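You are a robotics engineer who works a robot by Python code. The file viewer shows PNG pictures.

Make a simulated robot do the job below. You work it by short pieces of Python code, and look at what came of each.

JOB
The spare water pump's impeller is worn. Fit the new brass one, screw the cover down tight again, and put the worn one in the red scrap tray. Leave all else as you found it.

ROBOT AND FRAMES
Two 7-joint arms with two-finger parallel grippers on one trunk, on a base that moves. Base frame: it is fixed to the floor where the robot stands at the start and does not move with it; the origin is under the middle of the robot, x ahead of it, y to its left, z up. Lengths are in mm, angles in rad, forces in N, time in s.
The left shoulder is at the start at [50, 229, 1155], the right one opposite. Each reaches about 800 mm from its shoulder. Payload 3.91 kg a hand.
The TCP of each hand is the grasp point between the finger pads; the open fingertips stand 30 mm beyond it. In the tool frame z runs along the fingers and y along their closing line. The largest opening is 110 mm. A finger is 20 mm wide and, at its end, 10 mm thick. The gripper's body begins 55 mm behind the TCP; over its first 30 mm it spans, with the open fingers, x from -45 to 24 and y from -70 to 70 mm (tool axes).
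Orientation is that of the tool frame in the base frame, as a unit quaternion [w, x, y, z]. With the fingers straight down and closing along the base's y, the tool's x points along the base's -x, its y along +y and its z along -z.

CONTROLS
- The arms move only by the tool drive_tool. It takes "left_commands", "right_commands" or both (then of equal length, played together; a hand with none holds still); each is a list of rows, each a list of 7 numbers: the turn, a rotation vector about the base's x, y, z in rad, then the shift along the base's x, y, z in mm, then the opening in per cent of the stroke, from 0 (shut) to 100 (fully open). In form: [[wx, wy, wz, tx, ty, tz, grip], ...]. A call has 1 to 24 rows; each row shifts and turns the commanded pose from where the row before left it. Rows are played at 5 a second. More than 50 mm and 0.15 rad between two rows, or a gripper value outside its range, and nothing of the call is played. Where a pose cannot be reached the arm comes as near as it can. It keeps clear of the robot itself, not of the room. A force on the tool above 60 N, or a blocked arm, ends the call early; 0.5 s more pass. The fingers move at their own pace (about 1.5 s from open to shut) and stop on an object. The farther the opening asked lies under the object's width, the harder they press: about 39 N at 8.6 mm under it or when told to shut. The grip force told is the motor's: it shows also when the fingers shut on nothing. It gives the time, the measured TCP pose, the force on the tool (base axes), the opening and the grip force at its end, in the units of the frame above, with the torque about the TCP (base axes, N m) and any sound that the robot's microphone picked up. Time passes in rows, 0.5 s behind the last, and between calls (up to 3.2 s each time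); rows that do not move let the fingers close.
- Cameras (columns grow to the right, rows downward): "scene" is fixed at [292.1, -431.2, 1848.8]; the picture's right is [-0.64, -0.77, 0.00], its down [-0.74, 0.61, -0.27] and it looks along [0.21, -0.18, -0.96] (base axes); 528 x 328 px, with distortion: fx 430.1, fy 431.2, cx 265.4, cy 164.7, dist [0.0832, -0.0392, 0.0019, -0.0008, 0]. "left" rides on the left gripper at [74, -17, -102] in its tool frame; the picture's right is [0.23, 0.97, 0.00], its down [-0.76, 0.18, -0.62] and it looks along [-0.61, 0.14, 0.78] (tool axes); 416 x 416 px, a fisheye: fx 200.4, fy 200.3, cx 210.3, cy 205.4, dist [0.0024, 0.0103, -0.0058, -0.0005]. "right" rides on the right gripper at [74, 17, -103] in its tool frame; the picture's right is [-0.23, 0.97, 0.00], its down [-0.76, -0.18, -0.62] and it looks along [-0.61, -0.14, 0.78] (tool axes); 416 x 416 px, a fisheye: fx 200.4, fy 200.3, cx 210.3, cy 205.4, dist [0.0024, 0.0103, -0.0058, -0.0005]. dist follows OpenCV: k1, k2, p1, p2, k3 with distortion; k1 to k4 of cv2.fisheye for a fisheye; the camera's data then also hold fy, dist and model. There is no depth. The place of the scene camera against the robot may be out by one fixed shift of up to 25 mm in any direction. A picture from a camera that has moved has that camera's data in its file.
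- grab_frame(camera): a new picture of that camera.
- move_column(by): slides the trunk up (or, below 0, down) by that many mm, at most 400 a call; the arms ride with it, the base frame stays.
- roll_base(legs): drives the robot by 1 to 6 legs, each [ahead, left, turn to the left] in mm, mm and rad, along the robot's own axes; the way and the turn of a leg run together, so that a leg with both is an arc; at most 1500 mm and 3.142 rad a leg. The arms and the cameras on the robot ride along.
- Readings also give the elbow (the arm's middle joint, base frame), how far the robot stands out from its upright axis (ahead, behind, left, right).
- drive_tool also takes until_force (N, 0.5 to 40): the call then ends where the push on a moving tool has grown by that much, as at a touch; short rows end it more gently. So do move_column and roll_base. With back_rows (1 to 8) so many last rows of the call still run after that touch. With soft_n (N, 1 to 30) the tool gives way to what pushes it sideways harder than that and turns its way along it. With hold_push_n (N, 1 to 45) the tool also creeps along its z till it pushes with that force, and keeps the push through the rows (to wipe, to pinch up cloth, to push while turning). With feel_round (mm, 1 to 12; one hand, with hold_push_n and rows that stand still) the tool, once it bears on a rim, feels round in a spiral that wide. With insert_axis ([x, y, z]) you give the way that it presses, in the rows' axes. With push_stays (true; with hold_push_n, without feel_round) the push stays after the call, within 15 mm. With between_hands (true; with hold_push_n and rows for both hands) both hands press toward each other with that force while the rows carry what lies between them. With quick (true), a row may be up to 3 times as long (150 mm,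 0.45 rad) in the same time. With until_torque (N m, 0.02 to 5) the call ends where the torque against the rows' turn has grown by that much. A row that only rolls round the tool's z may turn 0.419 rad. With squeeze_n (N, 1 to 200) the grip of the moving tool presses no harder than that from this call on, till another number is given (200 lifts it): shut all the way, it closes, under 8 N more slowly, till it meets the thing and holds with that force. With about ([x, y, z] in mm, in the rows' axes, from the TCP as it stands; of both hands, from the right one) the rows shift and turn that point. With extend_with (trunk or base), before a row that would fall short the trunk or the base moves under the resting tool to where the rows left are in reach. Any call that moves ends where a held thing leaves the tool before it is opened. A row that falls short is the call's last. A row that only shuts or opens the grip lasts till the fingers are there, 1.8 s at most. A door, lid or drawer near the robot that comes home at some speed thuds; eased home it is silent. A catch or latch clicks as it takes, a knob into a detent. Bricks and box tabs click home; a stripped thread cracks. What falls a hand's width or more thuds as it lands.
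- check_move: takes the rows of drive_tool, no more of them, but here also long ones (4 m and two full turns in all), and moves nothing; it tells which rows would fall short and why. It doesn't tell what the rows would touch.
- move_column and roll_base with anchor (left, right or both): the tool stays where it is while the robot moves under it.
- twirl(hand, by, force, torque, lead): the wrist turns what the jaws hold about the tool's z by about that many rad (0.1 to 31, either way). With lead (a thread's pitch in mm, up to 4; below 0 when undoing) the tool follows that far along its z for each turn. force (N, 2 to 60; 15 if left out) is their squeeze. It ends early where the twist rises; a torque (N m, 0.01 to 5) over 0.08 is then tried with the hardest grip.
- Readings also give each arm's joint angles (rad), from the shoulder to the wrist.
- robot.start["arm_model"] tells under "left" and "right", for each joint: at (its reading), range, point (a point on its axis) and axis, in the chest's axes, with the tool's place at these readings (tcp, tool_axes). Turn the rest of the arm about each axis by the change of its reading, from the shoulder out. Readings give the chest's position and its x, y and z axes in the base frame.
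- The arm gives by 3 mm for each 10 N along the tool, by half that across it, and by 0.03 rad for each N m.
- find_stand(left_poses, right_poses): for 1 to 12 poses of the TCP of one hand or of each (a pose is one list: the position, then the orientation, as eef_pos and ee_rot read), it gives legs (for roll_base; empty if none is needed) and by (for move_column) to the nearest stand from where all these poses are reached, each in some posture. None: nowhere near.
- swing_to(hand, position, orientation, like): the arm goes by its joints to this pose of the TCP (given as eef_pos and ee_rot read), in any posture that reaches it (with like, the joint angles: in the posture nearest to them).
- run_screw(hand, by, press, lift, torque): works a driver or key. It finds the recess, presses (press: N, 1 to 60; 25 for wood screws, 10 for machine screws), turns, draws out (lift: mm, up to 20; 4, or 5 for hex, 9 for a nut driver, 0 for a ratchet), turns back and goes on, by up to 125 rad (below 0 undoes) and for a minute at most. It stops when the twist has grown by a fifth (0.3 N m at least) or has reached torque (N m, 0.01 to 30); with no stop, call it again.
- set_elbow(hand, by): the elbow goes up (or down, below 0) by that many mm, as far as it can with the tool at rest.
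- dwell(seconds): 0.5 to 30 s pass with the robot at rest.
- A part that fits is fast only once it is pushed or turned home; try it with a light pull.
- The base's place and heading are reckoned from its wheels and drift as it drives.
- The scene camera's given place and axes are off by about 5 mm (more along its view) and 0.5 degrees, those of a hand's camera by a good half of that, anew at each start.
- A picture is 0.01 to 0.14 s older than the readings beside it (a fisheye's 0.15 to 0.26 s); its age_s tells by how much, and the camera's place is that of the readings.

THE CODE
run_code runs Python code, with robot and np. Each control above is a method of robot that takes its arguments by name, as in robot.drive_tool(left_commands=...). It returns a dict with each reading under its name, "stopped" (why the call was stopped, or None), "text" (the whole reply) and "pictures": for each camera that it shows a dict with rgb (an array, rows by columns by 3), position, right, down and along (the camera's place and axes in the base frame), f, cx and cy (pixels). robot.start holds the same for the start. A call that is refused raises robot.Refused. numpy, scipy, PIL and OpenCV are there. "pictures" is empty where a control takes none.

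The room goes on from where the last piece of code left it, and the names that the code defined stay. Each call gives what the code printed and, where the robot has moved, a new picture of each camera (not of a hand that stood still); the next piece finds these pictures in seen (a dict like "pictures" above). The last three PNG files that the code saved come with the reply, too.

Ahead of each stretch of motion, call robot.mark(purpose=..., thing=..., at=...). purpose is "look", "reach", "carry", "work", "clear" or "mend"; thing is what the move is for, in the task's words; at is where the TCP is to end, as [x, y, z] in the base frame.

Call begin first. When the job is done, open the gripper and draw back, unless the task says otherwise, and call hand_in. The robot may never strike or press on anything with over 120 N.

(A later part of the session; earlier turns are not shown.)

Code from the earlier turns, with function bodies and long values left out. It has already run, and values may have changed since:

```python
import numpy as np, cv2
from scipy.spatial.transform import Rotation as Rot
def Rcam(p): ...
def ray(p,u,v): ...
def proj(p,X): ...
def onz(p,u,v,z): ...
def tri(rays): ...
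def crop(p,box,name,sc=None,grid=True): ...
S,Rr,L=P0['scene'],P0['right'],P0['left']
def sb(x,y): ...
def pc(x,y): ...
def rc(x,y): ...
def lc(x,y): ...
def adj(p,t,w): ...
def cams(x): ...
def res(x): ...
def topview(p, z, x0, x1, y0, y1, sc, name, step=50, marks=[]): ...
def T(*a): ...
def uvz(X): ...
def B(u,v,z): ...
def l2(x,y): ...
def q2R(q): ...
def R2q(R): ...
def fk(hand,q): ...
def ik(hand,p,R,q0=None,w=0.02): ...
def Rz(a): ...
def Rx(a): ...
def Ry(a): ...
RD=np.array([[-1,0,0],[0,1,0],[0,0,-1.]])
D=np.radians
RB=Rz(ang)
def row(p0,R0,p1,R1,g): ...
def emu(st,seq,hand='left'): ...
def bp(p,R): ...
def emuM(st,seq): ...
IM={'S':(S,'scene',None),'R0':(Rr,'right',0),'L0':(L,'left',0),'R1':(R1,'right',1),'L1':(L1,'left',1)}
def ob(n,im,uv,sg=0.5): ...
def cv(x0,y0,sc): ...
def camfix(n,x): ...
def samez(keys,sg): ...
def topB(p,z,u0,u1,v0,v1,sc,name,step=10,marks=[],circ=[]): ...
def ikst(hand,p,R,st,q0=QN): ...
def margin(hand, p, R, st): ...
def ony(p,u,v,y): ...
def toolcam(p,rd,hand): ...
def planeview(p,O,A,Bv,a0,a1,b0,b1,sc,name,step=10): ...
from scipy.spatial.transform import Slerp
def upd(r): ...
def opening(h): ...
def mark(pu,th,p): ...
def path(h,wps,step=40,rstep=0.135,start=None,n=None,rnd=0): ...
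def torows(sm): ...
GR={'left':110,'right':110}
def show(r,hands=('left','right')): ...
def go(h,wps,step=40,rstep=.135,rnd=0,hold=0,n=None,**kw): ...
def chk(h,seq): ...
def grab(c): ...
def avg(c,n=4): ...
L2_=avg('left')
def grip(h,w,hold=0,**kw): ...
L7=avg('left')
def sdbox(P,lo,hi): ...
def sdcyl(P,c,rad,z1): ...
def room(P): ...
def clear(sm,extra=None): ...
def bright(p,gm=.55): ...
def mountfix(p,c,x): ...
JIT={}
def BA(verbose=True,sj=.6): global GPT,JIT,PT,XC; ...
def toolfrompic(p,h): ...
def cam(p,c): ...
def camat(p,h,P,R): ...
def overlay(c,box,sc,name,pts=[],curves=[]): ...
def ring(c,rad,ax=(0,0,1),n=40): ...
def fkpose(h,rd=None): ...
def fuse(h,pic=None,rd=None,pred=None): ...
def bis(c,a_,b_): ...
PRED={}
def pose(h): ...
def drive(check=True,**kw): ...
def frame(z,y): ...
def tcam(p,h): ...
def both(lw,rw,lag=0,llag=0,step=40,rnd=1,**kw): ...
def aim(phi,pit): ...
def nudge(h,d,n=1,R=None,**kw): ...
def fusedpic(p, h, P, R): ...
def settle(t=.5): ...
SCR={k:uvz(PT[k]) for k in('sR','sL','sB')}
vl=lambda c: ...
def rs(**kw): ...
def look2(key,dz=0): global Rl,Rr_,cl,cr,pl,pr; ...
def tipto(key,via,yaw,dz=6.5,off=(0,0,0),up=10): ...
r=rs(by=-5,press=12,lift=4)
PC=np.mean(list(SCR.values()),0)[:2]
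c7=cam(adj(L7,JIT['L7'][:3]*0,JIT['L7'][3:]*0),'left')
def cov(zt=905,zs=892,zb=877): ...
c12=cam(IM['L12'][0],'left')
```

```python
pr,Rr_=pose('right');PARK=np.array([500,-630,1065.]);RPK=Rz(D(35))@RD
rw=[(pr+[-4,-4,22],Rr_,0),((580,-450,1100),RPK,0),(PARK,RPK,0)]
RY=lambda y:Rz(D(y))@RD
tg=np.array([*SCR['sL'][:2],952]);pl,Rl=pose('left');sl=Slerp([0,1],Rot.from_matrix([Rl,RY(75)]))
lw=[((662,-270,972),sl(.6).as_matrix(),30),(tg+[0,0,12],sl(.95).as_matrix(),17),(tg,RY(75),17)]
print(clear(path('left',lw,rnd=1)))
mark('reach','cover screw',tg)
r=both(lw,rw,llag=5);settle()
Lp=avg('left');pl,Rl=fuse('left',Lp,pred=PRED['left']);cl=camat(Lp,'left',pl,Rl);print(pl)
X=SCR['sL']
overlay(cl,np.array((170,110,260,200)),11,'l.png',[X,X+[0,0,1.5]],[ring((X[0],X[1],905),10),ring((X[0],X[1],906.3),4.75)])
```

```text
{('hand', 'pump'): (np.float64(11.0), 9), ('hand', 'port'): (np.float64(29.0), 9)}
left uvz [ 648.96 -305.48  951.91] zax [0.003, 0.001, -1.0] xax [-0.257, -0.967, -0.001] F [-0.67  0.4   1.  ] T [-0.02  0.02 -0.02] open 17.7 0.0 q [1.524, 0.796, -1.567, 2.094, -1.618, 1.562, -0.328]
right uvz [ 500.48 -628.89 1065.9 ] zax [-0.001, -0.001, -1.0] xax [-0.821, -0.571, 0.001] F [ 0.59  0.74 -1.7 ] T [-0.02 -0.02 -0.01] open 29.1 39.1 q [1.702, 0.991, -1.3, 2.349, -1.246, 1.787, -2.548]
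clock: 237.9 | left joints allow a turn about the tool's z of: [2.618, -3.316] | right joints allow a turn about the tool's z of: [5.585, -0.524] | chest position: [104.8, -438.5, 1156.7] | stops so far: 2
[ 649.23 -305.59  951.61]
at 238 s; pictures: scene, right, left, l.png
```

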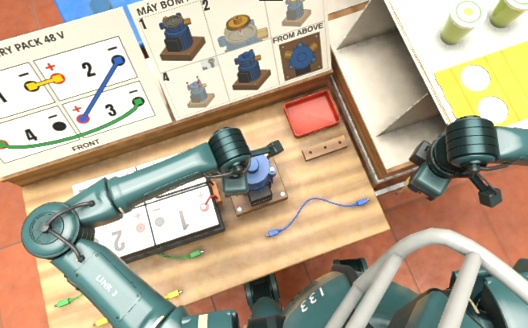

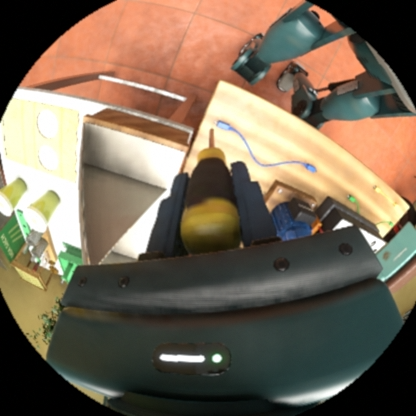

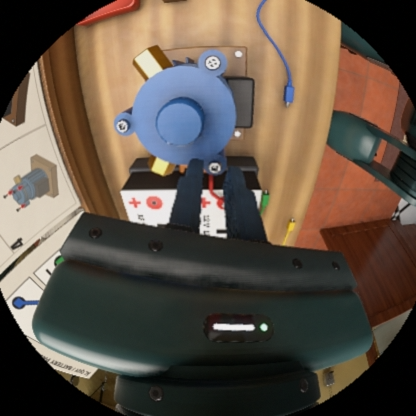

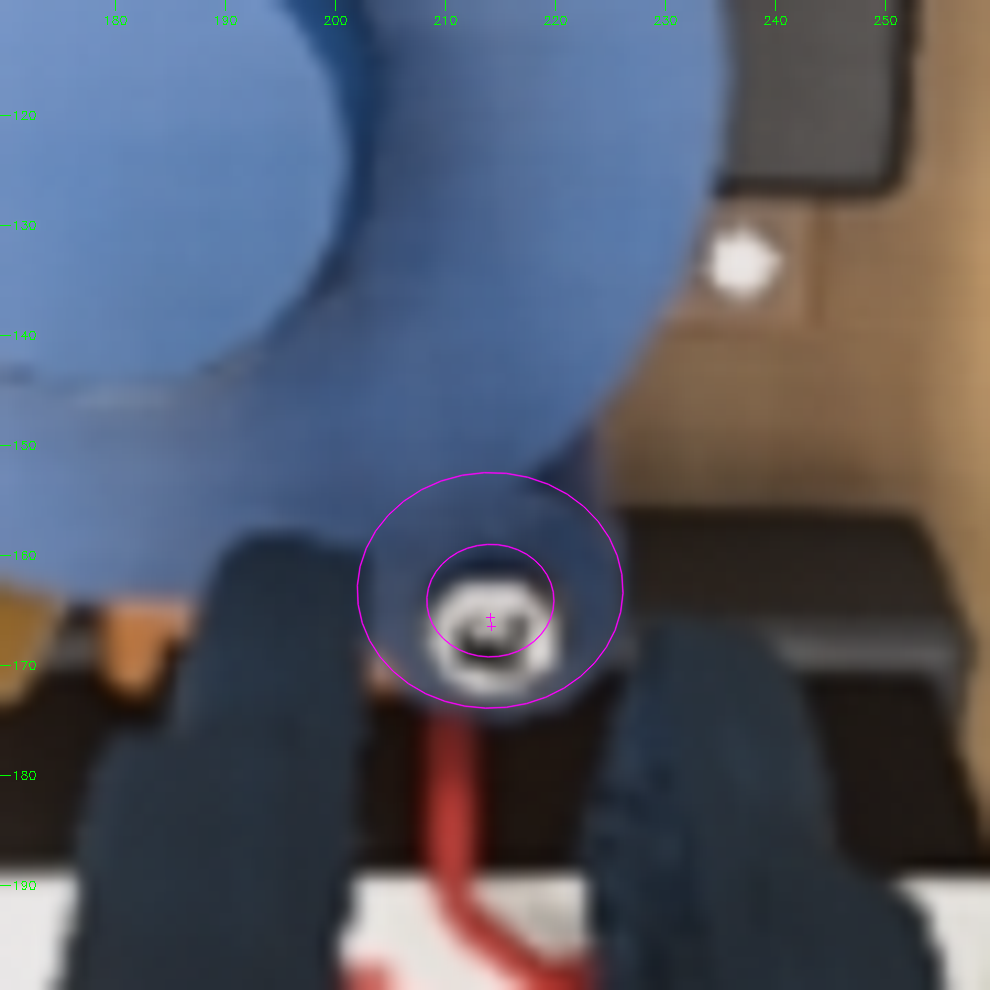

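```python
LV={'sL0':(Lp,pl,Rl)}
mark('reach','cover screw',(648.6,-305.3,935.7))
rows=torows(path('left',[(pl+[-.6,.3,-10],Rl,None),(pl+[-.6,.3,-19],Rl,None)],n=6,start=(pl,Rl,GR['left'])))
rows.append([0,0,0,0,0,.6,rows[-1][6]])
r=drive(left=rows,until_force=2.5,back_rows=1);settle()
Lp=avg('left');pl,Rl=fuse('left',Lp);cl=camat(Lp,'left',pl,Rl);print(pl)
overlay(cl,np.array((170,120,260,210)),11,'l.png',[X+[0,0,1.5]],[ring((X[0],X[1],905),10),ring((X[0],X[1],906.3),4.75)])
```

```text
left uvz [ 647.85 -305.52  935.8 ] zax [0.004, 0.001, -1.0] xax [-0.257, -0.966, -0.002] F [ 0.65 -0.94  0.1 ] T [-0.01  0.01  0.  ] open 17.7 0.1 q [1.494, 0.792, -1.585, 2.096, -1.656, 1.539, -0.323]
clock: 240.6 | left joints allow a turn about the tool's z of: [2.618, -3.316] | a touch in row 6; it went on from row 7 | chest position: [104.8, -438.5, 1156.7] | stops so far: 2
[ 647.62 -305.87  936.9 ]
at 241 s; pictures: scene, left, l.png
```

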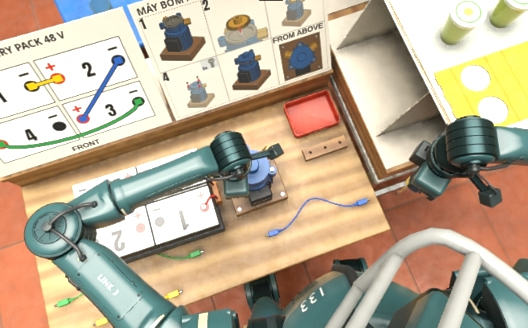

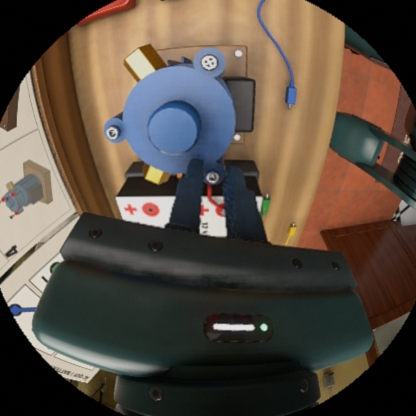

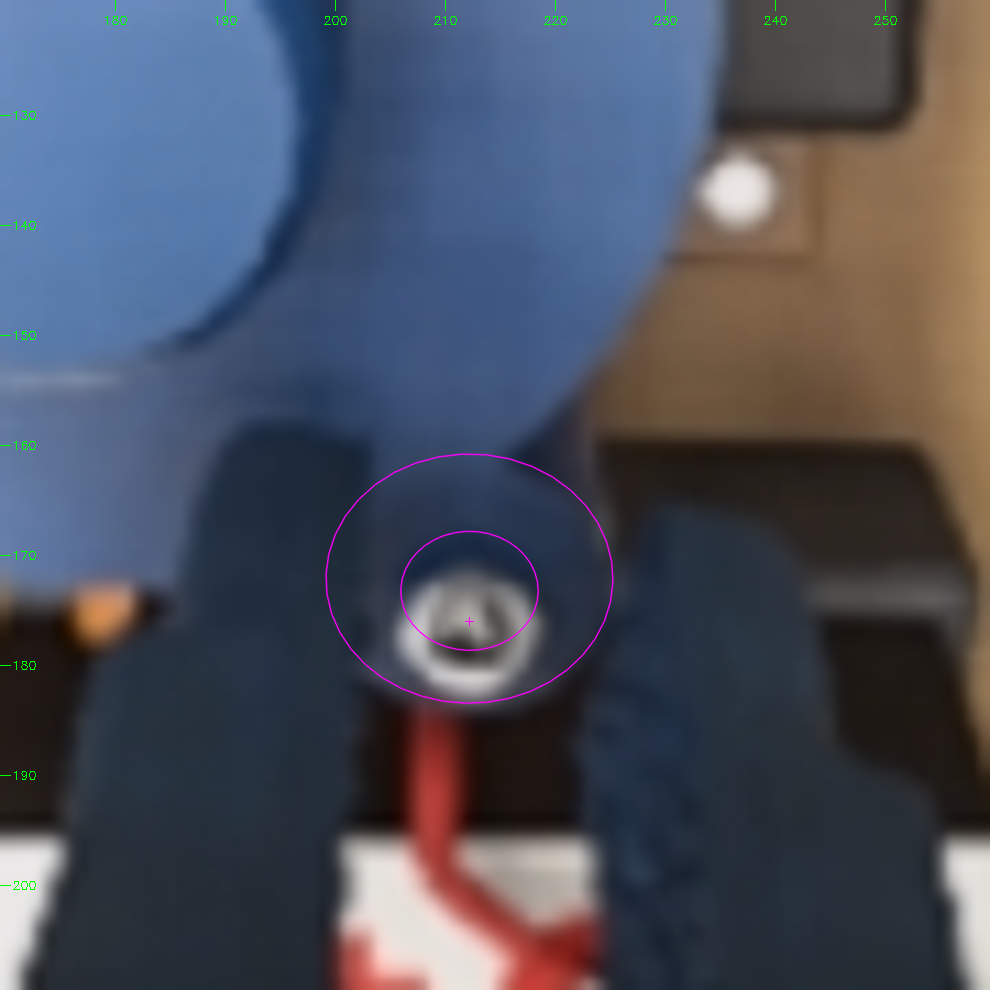

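```python
tl=tcam(Lp,'left');print(onz(tl,*cv(170,120,11)(468,632),25.8))
mark('work','cover screw',pl+[0,0,5])
def tw(**kw):
    r=upd(robot.twirl(hand='left',**kw));PRED.pop('left',None);GR['left']=r['left_opening'] if r['left_finger_force']<3 else 0;show(r,['left']);return r
def lookL(box=(170,120,260,210),sc=11,name='l.png',pts=[],curves=[],st=True):
    global Lp,pl,Rl,cl,tl
    if st: settle()
    Lp=avg('left');pl,Rl=fuse('left',Lp,pred=PRED.get('left'));cl=camat(Lp,'left',pl,Rl);tl=tcam(Lp,'left');print('left at',pl,Rl[:,2])
    overlay(cl,np.array(box),sc,name,pts,curves)
r=tw(by=-31,force=15,lead=-0.9)
lookL(pts=[X+[0,0,t] for t in(0,2,4,6,8)])
```

```text
[-0.53 -0.97 25.8 ]
left uvz [ 648.45 -305.86  940.47] zax [-0.003, 0.003, -1.0] xax [0.418, 0.908, 0.002] F [ 0.03 -0.09 -0.8 ] T [ 0.   -0.01  0.01] open 17.1 0.0 q [1.077, 0.716, -1.086, 2.091, -1.826, 1.874, 2.588]
clock: 308.8 | left_mean force: [0.17, 0.13, 0.19] | right_mean force: [-0.26, -0.07, -0.8] | chest position: [104.4, -438.1, 1155.0] | stops so far: 2 | fingers rolled: -18.675 | strokes: 7
left at [ 648.91 -305.79  940.33] [-0.  0. -1.]
at 309 s; pictures: scene, left, l.png
```

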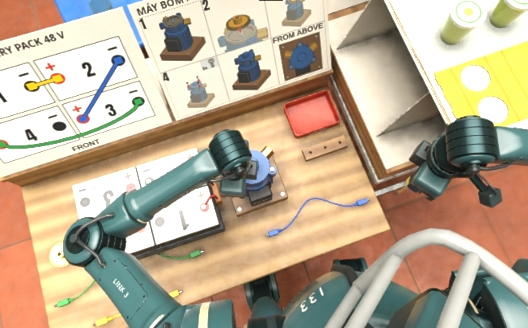

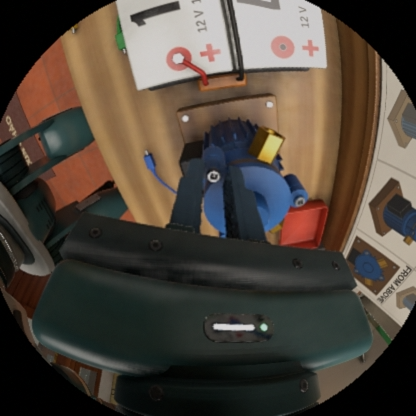

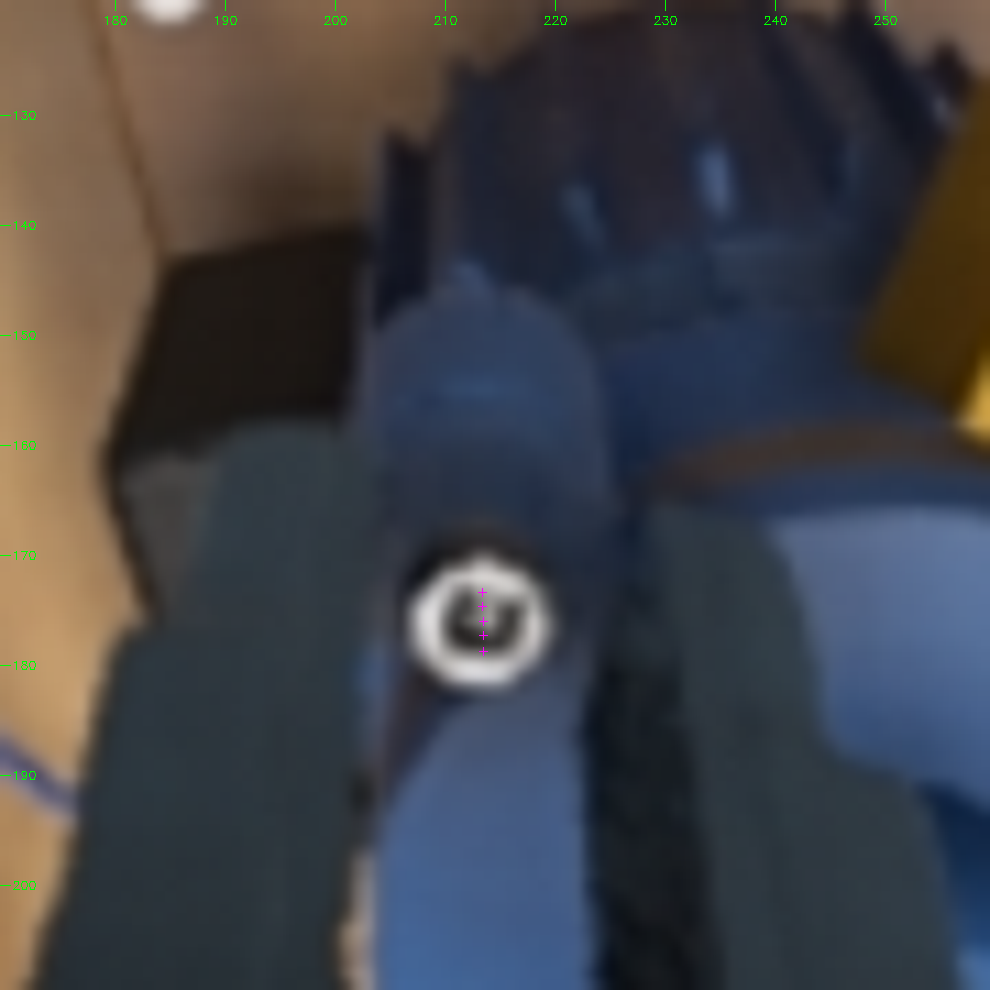

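```python
r=tw(by=-31,force=15,lead=-0.9)
lookL(pts=[X+[0,0,t] for t in(0,2,4,6,8,10)])
```

```text
left uvz [ 647.69 -304.55  944.72] zax [-0.003, -0.001, -1.0] xax [0.413, 0.911, -0.002] F [-0.02 -0.54  0.3 ] T [-0.02  0.    0.  ] open 10.1 19.2 q [1.161, 0.744, -1.162, 2.096, -1.772, 1.822, 2.613]
clock: 324.1 | chest position: [104.3, -437.8, 1152.9] | stops so far: 2 | fingers rolled: -3.142 | strokes: 2 | stopped: it has come off its thread and is still held
left at [ 648.12 -304.59  944.98] [-0. -0. -1.]
at 325 s; pictures: scene, left, l.png
```

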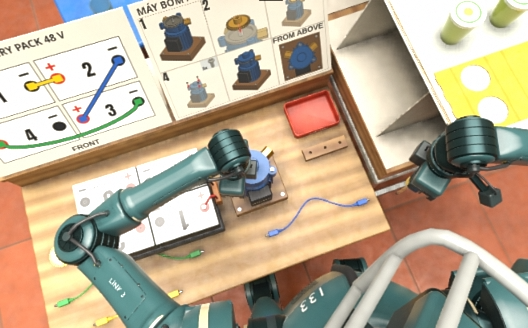

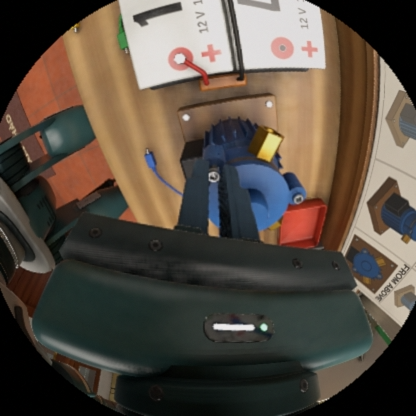

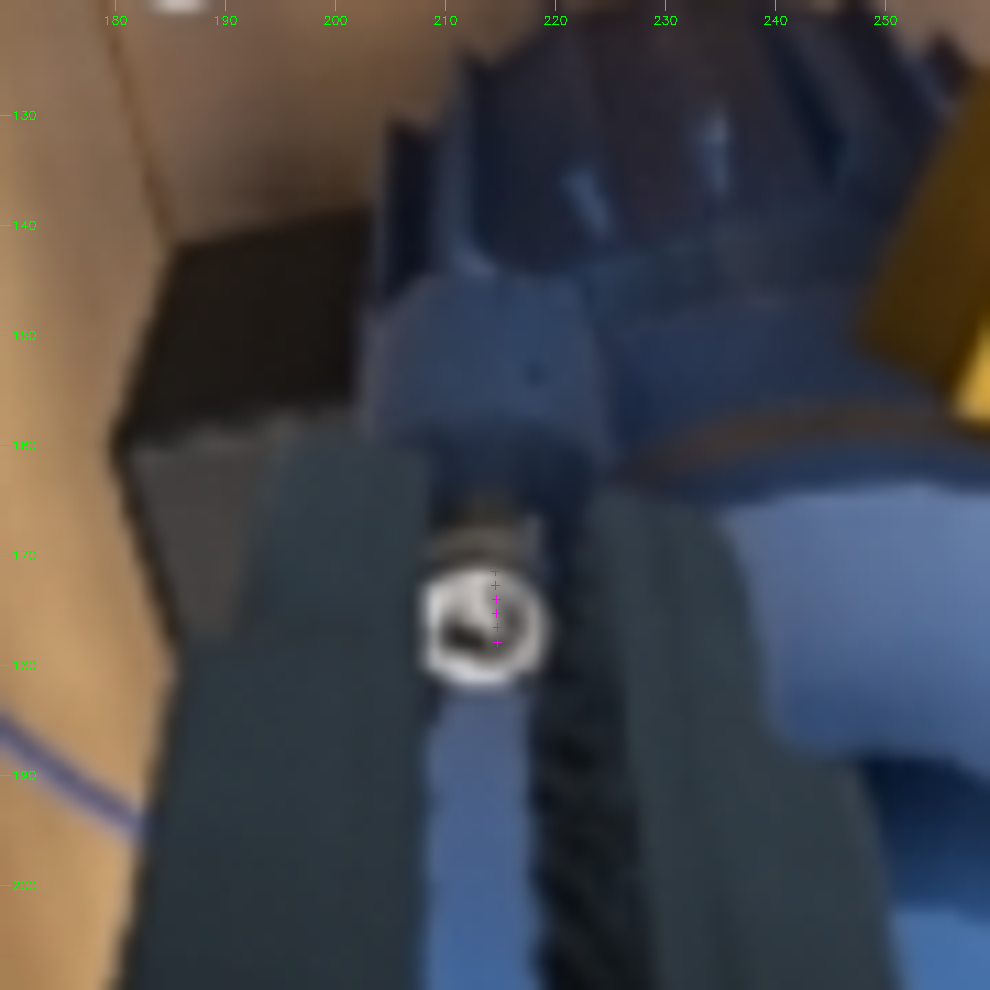

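```python
HOL={k:uvz(PT[k]) for k in('hole1','hole2','hole3')}
def yawof(R): return np.degrees(np.arctan2(-R[1,0],-R[0,0]))%360
GR['left']=0
y0=yawof(Rl);H=HOL['hole1'];tg=np.array([H[0],H[1],808])
lw=[(pl+[0,0,14],Rl,0),(pl+[0,-2,32],Rl,0),((665,-400,982),RY(y0-22),0),((692,-500,955),RY(y0-50),0),(tg+[0,0,45],RY(182),0),(tg,RY(180),0)]
sm=path('left',lw,step=38,rnd=0);print(y0,len(sm),clear([(a_,b_,10) for a_,b_,c in sm],np.array([[0,0,45.]])),sm[1][0]-pl)
mark('carry','cover screw',tg)
r=go('left',lw[:1],n=2,squeeze_n=20)
r=go('left',lw[1:],step=38,rnd=1)
lookL(box=(175,120,255,200),sc=13,pts=[H],curves=[ring(H,3.2)])
```

```text
245.5743815037198 14 {('hand', 'pump'): (np.float64(3.7), 0), ('hand', 'port'): (np.float64(21.7), 0), ('load', 'pump'): (np.float64(-9.3), 0), ('load', 'port'): (np.float64(6.7), 0), ('hand', 'table'): (np.float64(37.0), 13), ('load', 'table'): (np.float64(22.0), 13)} [ 0.   -0.38 17.44]
left uvz [ 647.33 -304.32  958.67] zax [-0.002, -0.0, -1.0] xax [0.413, 0.911, -0.001] F [-0.13  0.38  0.4 ] T [-0.01 -0.   -0.01] open 9.9 20.8 q [1.23, 0.756, -1.199, 2.098, -1.719, 1.806, 2.627]
clock: 325.4 | left joints allow a turn about the tool's z of: [5.585, -0.349] | chest position: [103.2, -438.7, 1154.5] | stops so far: 2
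left uvz [ 696.38 -515.91  807.96] zax [-0.002, 0.001, -1.0] xax [1.0, -0.004, -0.002] F [-0.34 -0.23  0.2 ] T [-0.   -0.02 -0.01] open 9.9 20.5 q [1.234, 0.045, -1.599, 1.203, -1.869, 1.414, 1.382]
clock: 328.2 | left joints allow a turn about the tool's z of: [4.363, -1.92] | chest position: [103.1, -438.8, 1154.2] | stops so far: 2
left at [ 696.62 -516.17  808.36] [-0.  0. -1.]
at 329 s; pictures: scene, left, l.png
```

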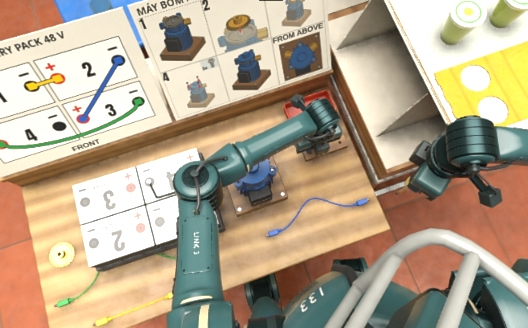

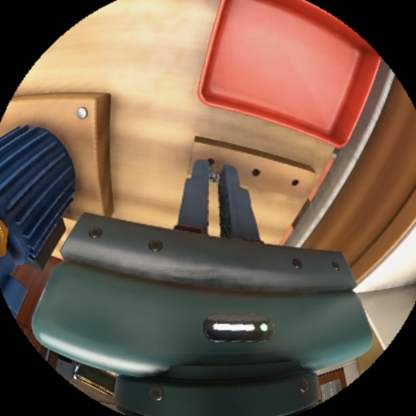

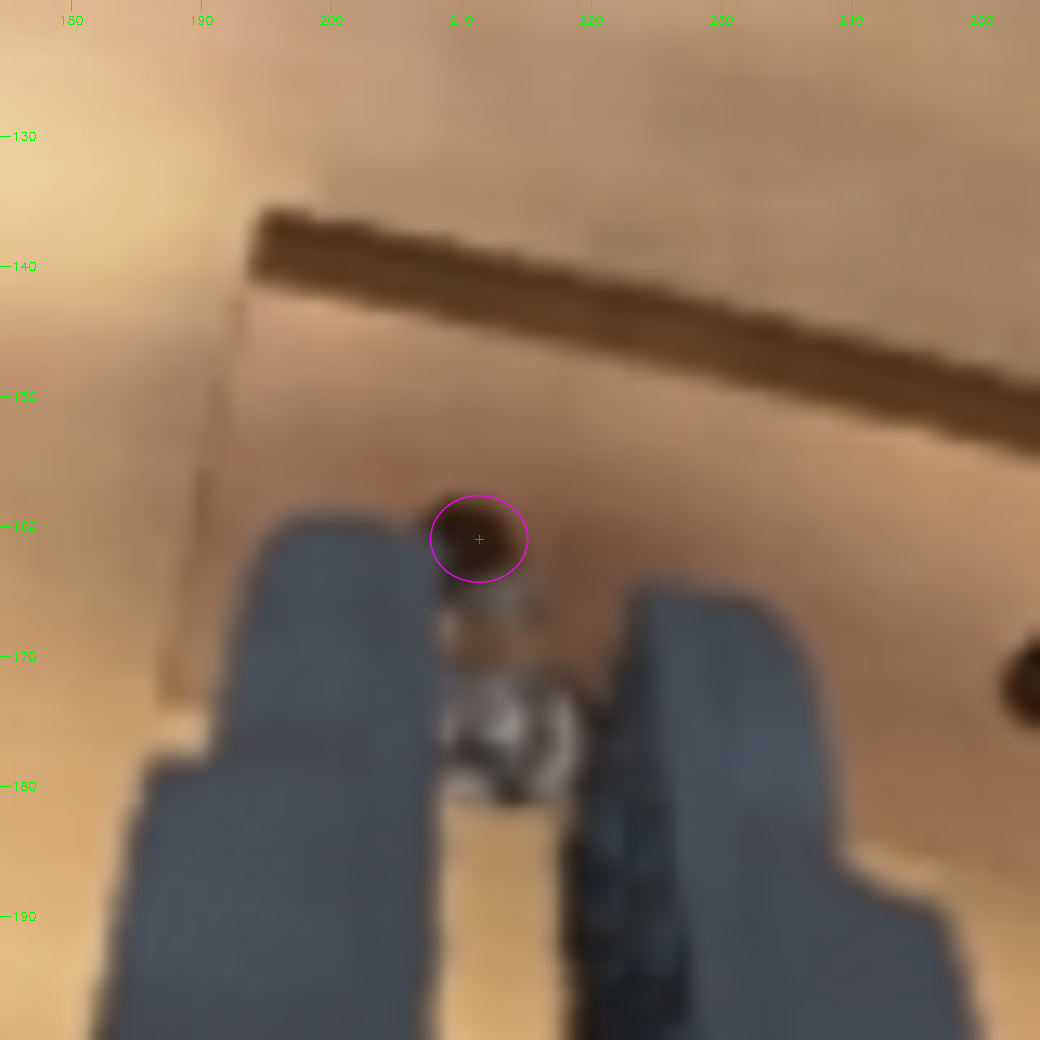

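```python
k=cv(175,120,13)
head=onz(tl,*k(510,738),26.2);hole=onz(cl,*k(468,537),755.5);print(head,hole,onz(tl,*k(495,600),43))
IM['B1']=(fusedpic(Lp,'left',pl,Rl),'left',2);ob('hole1','B1',k(468,537))
def blob(p,uv,rad=6,dark=True):
    g=p['rgb'].astype(float).mean(2);x,y=int(round(uv[0])),int(round(uv[1]));w=g[y-rad:y+rad+1,x-rad:x+rad+1]
    if not dark: w=-w
    bg=np.median(np.r_[w[0],w[-1],w[:,0],w[:,-1]]);m=np.clip((bg-w)/(bg-w.min())-.3,0,.4)
    yy,xx=np.mgrid[-rad:rad+1,-rad:rad+1];return np.array([x+(m*xx).sum()/m.sum(),y+(m*yy).sum()/m.sum()])
for n in('hole2','hole3'):
    q=blob(Lp,proj(cl,HOL[n])[0]);ob(n,'B1',q,.3);print(n,onz(cl,*q,755.5),HOL[n])
q=blob(Lp,proj(cl,uvz(PT['basescrewRB']))[0],9,False);ob('basescrewRB','B1',q,.5)
BA(['hole1','hole2','hole3','sR','sL','sB']);print(JIT['B1'])
d=hole-(pl+Rl@np.array([head[0],head[1],44]));print(d)
```

```text
[ 0.11  0.16 26.2 ] [ 695.94 -514.02  755.5 ] [ 0.16 -0.59 43.  ]
hole2 [ 694.52 -555.63  755.5 ] [ 695.75 -556.61  755.56]
hole3 [ 694.03 -597.67  755.5 ] [ 695.35 -598.59  755.55]
  res L0 sL [-1.24  0.54]
  res L1 blueplugL [-1.35 -0.49]
left gripper rms 0.4886948452816588 1.3400466389453527
right gripper rms 0.4417670278288998 1.379276983920505
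cost 45.24672977987654 [[ 1.39 21.14 -5.33]
 [ 3.13 -0.27  2.08]
 [-0.78 -3.38  7.59]
 [ 1.64 -1.48 -0.69]
 [-1.78  0.81 -0.59]
 [-1.5  -3.85  2.6 ]] [-0.28 -1.07 -0.01  0.19 -0.07  0.  ]
{'a': array([ 23.13,  46.13, -63.52]), 'b': array([ 23.13,  25.28, -63.53]), 'c': array([ 22.58,  55.42, -55.12]), 'd': array([ 22.67,  55.23, -73.6 ]), 'led': array([ 24.53,   6.4 , -87.62]), 'fl': array([  19.43,   19.44, -105.77]), 'e': array([ 9.56, 55.97, 29.77]), 'f': array([-9.55, 56.  , 29.76])}
hole1 [ 696.1  -514.41  755.74]
hole2 [ 695.09 -556.05  755.84]
hole3 [ 694.63 -598.08  755.83]
sR [ 647.94 -386.92  909.08]
sL [ 648.49 -305.88  909.09]
sB [ 718.62 -346.72  909.03]
[ 0.2  -0.34  0.16 -0.46 -0.22  0.45]
[-0.72  2.31 -8.86]
at 329 s; pictures: none, as the robot has not moved
```

```python
HOL={k:uvz(PT[k]) for k in('hole1','hole2','hole3')}
def lower(d,dz1,dz2,F=3,n1=1,n2=6,h='left'):
    g=GR[h]/1.1;dd=RB@np.array([d[0],d[1],0.])
    rows=[[0,0,0,float(dd[0]/n1),float(dd[1]/n1),-dz1/n1,g]]*n1+[[0,0,0,0,0,-dz2/n2,g]]*n2
    return drive(**{h:rows},until_force=F)
mark('carry','cover screw',(696,-514.2,786))
r=lower((-.7,2.0),3,21)
lookL(box=(175,120,255,200),sc=13)
```

```text
left uvz [ 696.04 -513.7   790.34] zax [-0.002, -0.0, -1.0] xax [1.0, -0.005, -0.002] F [0.16 0.16 0.5 ] T [0.03 0.   0.01] open 9.9 21.0 q [1.208, 0.045, -1.614, 1.183, -1.887, 1.382, 1.375]
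clock: 330.7 | left joints allow a turn about the tool's z of: [4.363, -1.92] | chest position: [103.1, -438.7, 1154.1] | stops so far: 2 | stopped in row 7 (left hand): the force on the tool changed by as much as was asked; the commanded pose now lies on the row's line, as far along as the tool got
left at [ 696.68 -513.5   790.37] [-0. -0. -1.]
at 331 s; pictures: scene, left, l.png
```

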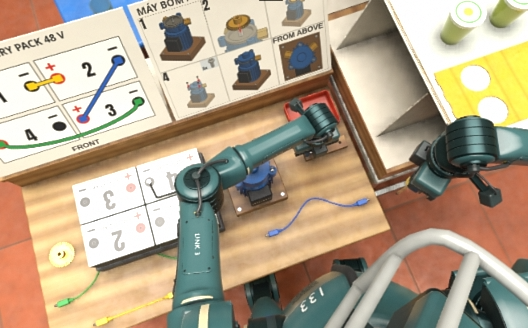

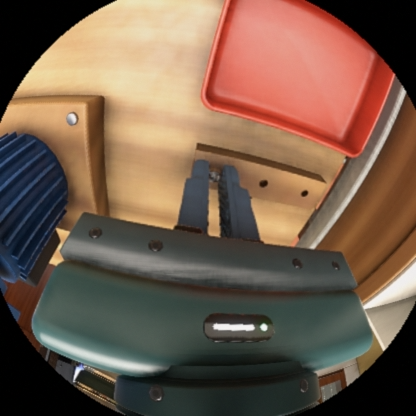

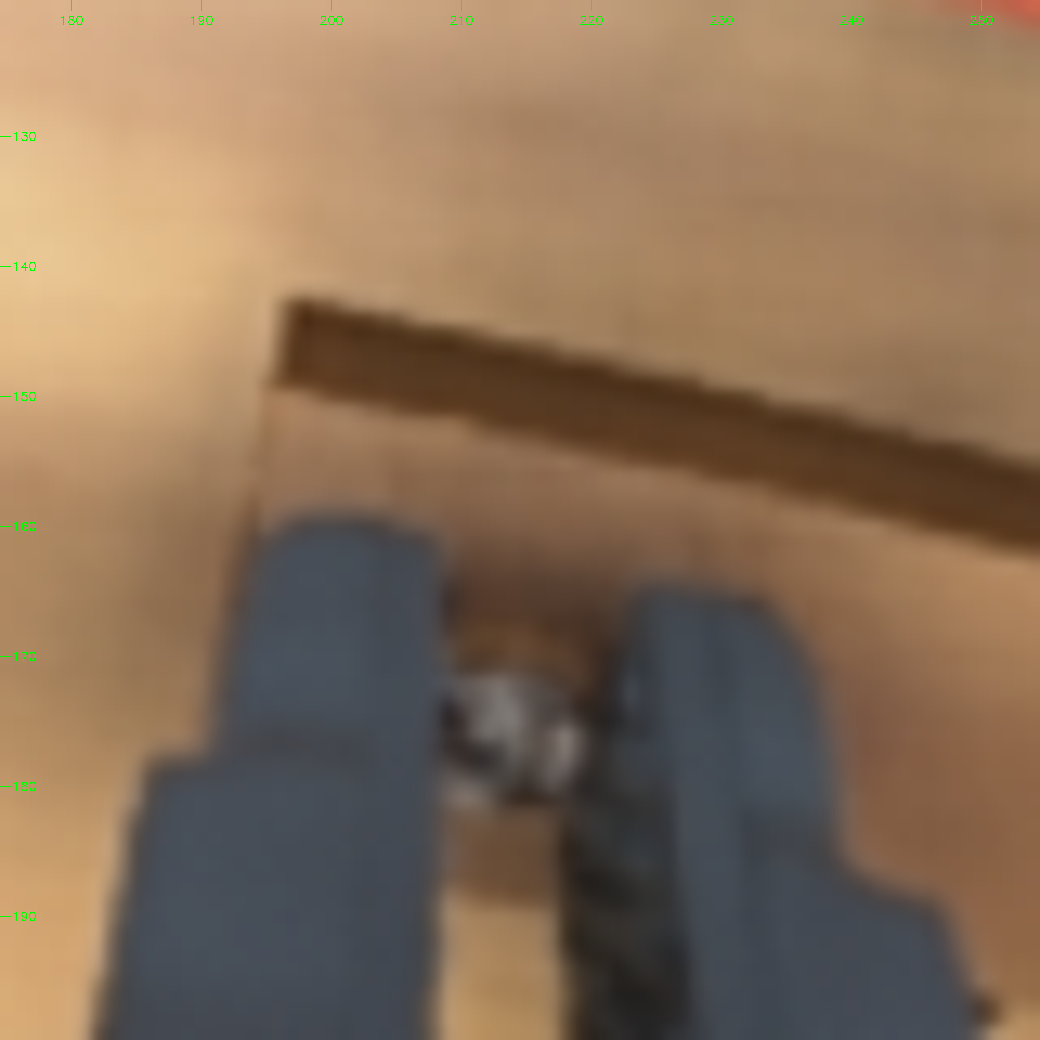

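```python
SCR={k:uvz(PT[k]) for k in('sR','sL','sB')};STAND={'hole1':pl.copy()}
def toscrew(key,y1,via):
    pl,Rl=pose('left');y0=yawof(Rl);X=SCR[key];tg=np.array([X[0],X[1],950])
    mark('clear','cover screw',pl+[0,0,30]);grip('left',17.5)
    f=lambda t:RY(y0+(y1-y0)*t)
    lw=[(pl+[0,0,35],f(.02),17.5),(via,f(.45),17.5),(tg+[0,-25,22],f(.9),17.5),(tg+[0,0,10],f(1),17.5),(tg,f(1),17.5)]
    print(clear(path('left',lw,step=38,rnd=1)))
    mark('reach','cover screw',tg-[0,0,14])
    return go('left',lw,step=38,rnd=1)
r=toscrew('sB',100,(705,-490,950))
X=SCR['sB'];lookL(box=(170,115,260,205),pts=[X+[0,0,1.3]],curves=[ring((X[0],X[1],905),10)])
crop(avg('scene'),(280,110,370,180),'s.png')
```

```text
left uvz [ 696.11 -513.66  790.34] zax [-0.002, -0.001, -1.0] xax [1.0, -0.003, -0.002] F [ 0.23 -0.66  0.4 ] T [ 0.01  0.01 -0.01] open 18.0 0.1 q [1.208, 0.045, -1.614, 1.183, -1.887, 1.382, 1.375]
clock: 331.7 | left_mean force: [-0.06, -0.02, -0.1] | right_mean force: [-0.2, 0.02, -0.54] | left joints allow a turn about the tool's z of: [4.363, -1.92] | chest position: [103.2, -438.7, 1154.1] | stops so far: 2
{('hand', 'table'): (np.float64(19.3), 0), ('hand', 'pump'): (np.float64(9.0), 13), ('hand', 'port'): (np.float64(27.0), 13)}
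left uvz [ 717.76 -346.87  949.59] zax [-0.001, -0.002, -1.0] xax [0.175, -0.985, 0.001] F [ 0.12  0.57 -0.3 ] T [-0.02 -0.02  0.02] open 18.0 0.1 q [1.464, 0.614, -1.48, 1.759, -1.649, 1.613, -0.052]
clock: 334.8 | left joints allow a turn about the tool's z of: [2.967, -2.967] | chest position: [103.2, -438.8, 1154.1] | stops so far: 2
left at [ 717.96 -346.38  949.74] [-0. -0. -1.]
at 335 s; pictures: scene, left, l.png, s.png
```

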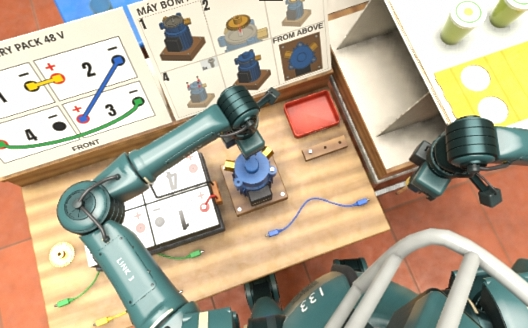

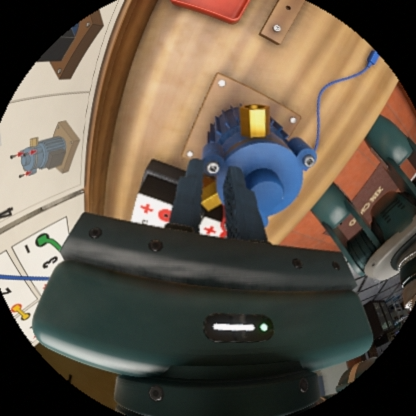

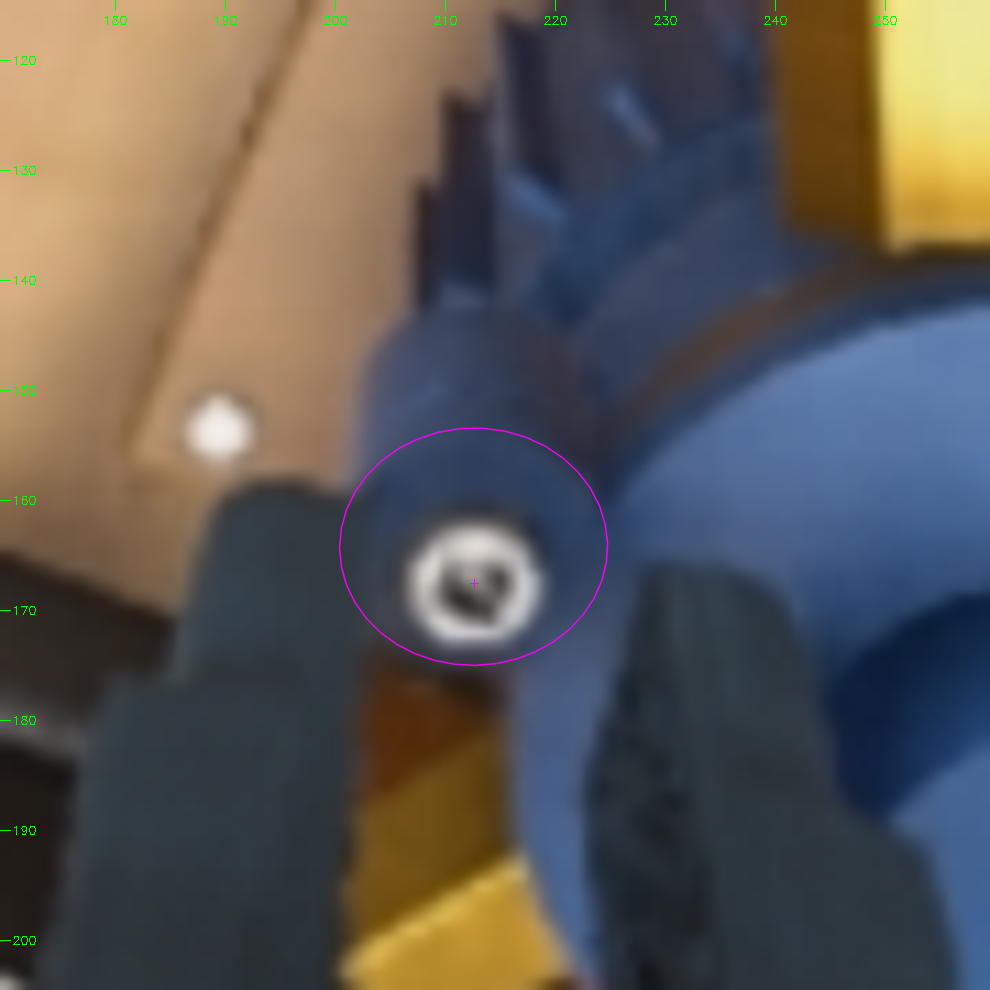

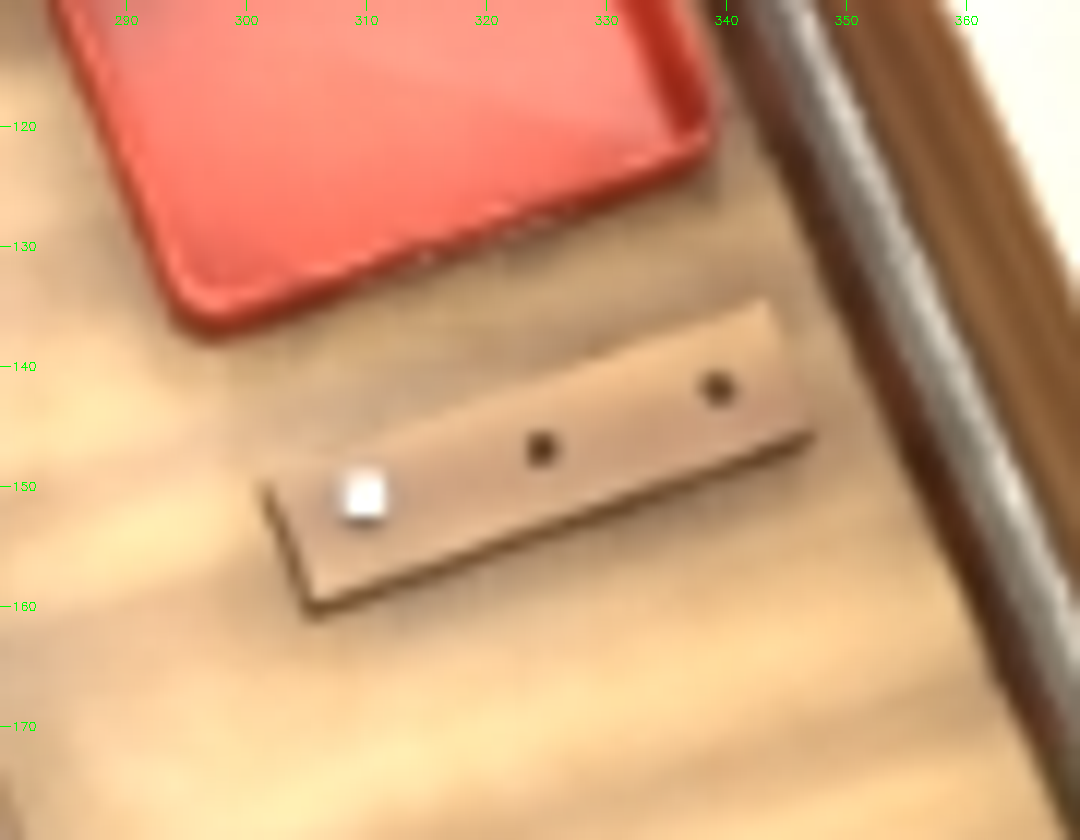

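```python
def unscrew(key,off=(0,0)):
    X=SCR[key];d=X[:2]+off-pl[:2];g=GR['left']/1.1;dd=RB@np.array([d[0],d[1],0.]);dz=pl[2]-933.5
    rows=[[0,0,0,float(dd[0]),float(dd[1]),-5,g]]+[[0,0,0,0,0,float(-(dz-5)/4),g]]*4+[[0,0,0,0,0,.6,g]]
    r=drive(left=rows,until_force=2.5,back_rows=1)
    z=pose('left')[0][2]
    if not 934<z<938.5: print('unexpected height',z);return r
    mark('work','cover screw',(X[0],X[1],943))
    for i in range(3):
        r=tw(by=-31,force=15,lead=-0.9)
        if 'stopped' in r['text']: break
    return r
r=unscrew('sB')
lookL(pts=[X+[0,0,t] for t in(0,2,4,6,8,10)])
```

```text
left uvz [ 718.17 -347.38  936.63] zax [-0.002, -0.003, -1.0] xax [0.176, -0.984, 0.002] F [0.63 0.33 0.5 ] T [ 0.01  0.03 -0.01] open 18.0 0.1 q [1.443, 0.609, -1.492, 1.749, -1.672, 1.592, -0.056]
clock: 337.0 | left joints allow a turn about the tool's z of: [2.793, -2.967] | chest position: [103.2, -438.7, 1154.1] | stops so far: 2 | stopped in row 6 (left hand): the force on the tool changed by as much as was asked; the commanded pose now lies on the row's line, as far along as the tool got
left uvz [ 718.12 -345.59  937.88] zax [0.009, 0.008, -1.0] xax [0.322, 0.947, 0.01] F [-0.22 -0.29 -0.1 ] T [ 0.03 -0.01 -0.01] open 18.0 0.1 q [1.225, 0.565, -1.199, 1.759, -1.84, 1.801, 2.553]
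clock: 406.1 | left_mean force: [-0.17, -0.16, 0.01] | right_mean force: [-0.05, 0.15, -0.78] | chest position: [104.6, -437.5, 1150.5] | stops so far: 2 | fingers rolled: -18.326 | strokes: 7
left uvz [ 718.82 -346.84  944.29] zax [0.009, 0.008, -1.0] xax [0.153, 0.988, 0.009] F [-0.3   0.85  0.5 ] T [-0.02  0.03 -0.02] open 9.9 18.6 q [1.234, 0.562, -1.187, 1.759, -1.831, 1.817, 2.73]
clock: 421.4 | chest position: [104.3, -438.4, 1150.7] | stops so far: 2 | fingers rolled: -3.316 | strokes: 2 | stopped: it has come off its thread and is still held
left at [ 718.48 -347.33  944.1 ] [ 0.01  0.01 -1.  ]
at 422 s; pictures: scene, left, l.png
```

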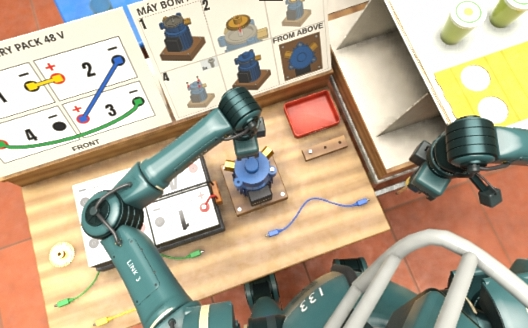

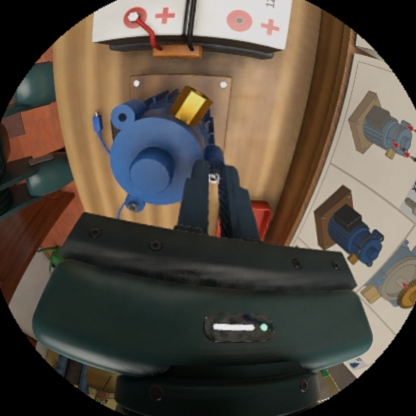

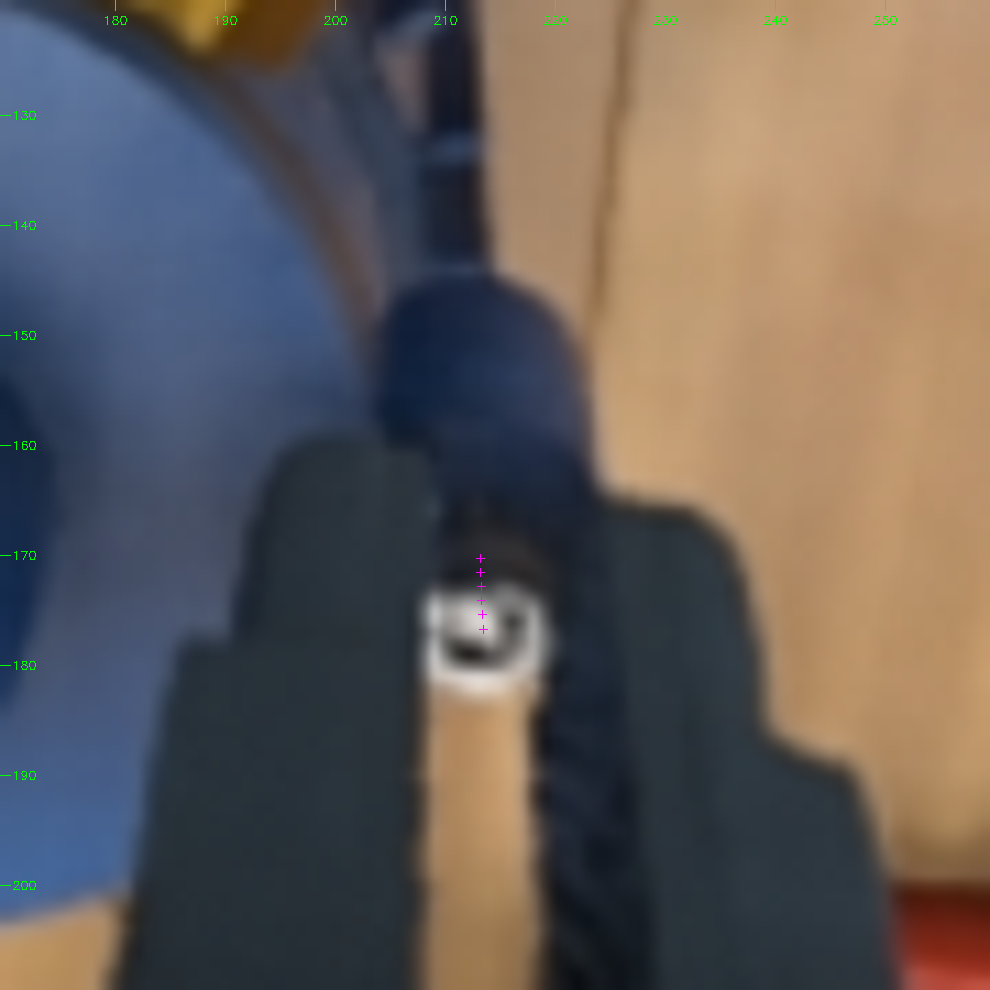

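```python
def tohole(key,y1,via):
    pl,Rl=pose('left');GR['left']=0;y0=yawof(Rl);H=HOL[key];tg=np.array([H[0],H[1],807])
    f=lambda t:RY(y0+(y1-y0)*t)
    mark('carry','cover screw',(H[0],H[1],790))
    r=go('left',[(pl+[0,0,14],Rl,0)],n=2,squeeze_n=20)
    lw=[(pl+[0,-3,34],f(.02),0),(via,f(.6),0),(tg+[0,0,55],f(.97),0),(tg,f(1),0)]
    print(clear(path('left',lw,step=38,rnd=1)[1:],np.array([[0,0,45.]])))
    return go('left',lw,step=38,rnd=1)
r=tohole('hole2',180,(705,-490,965))
H=HOL['hole2'];lookL(box=(175,120,255,200),sc=13,pts=[H],curves=[ring(H,3.2)])
crop(L2_,(60,70,160,230),'l2.png');crop(S,(320,30,430,200),'s.png')
```

```text
left uvz [ 718.65 -347.01  958.67] zax [0.009, 0.008, -1.0] xax [0.154, 0.988, 0.009] F [ 0.26 -0.12 -0.5 ] T [ 0.   -0.03  0.02] open 9.9 18.7 q [1.278, 0.564, -1.197, 1.761, -1.791, 1.827, 2.742]
clock: 422.8 | left joints allow a turn about the tool's z of: [5.76, -0.175] | chest position: [104.3, -438.4, 1150.2] | stops so far: 2
{('hand', 'pump'): (np.float64(28.9), 0), ('hand', 'port'): (np.float64(48.9), 3), ('load', 'pump'): (np.float64(16.4), 0), ('load', 'port'): (np.float64(34.4), 0), ('hand', 'box'): (np.float64(49.5), 11), ('hand', 'table'): (np.float64(36.0), 12), ('load', 'table'): (np.float64(21.0), 12)}
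left uvz [ 694.11 -555.43  806.59] zax [-0.003, -0.001, -1.0] xax [1.0, -0.001, -0.003] F [-0.26  0.44 -0.6 ] T [-0.01 -0.    0.03] open 9.9 18.7 q [1.215, -0.096, -1.559, 1.028, -1.895, 1.429, 1.347]
clock: 425.8 | left joints allow a turn about the tool's z of: [4.363, -1.745] | chest position: [104.5, -438.1, 1151.5] | stops so far: 2
left at [ 694.06 -555.98  806.91] [-0. -0. -1.]
at 426 s; pictures: scene, left, l.png, l2.png, s.png
```

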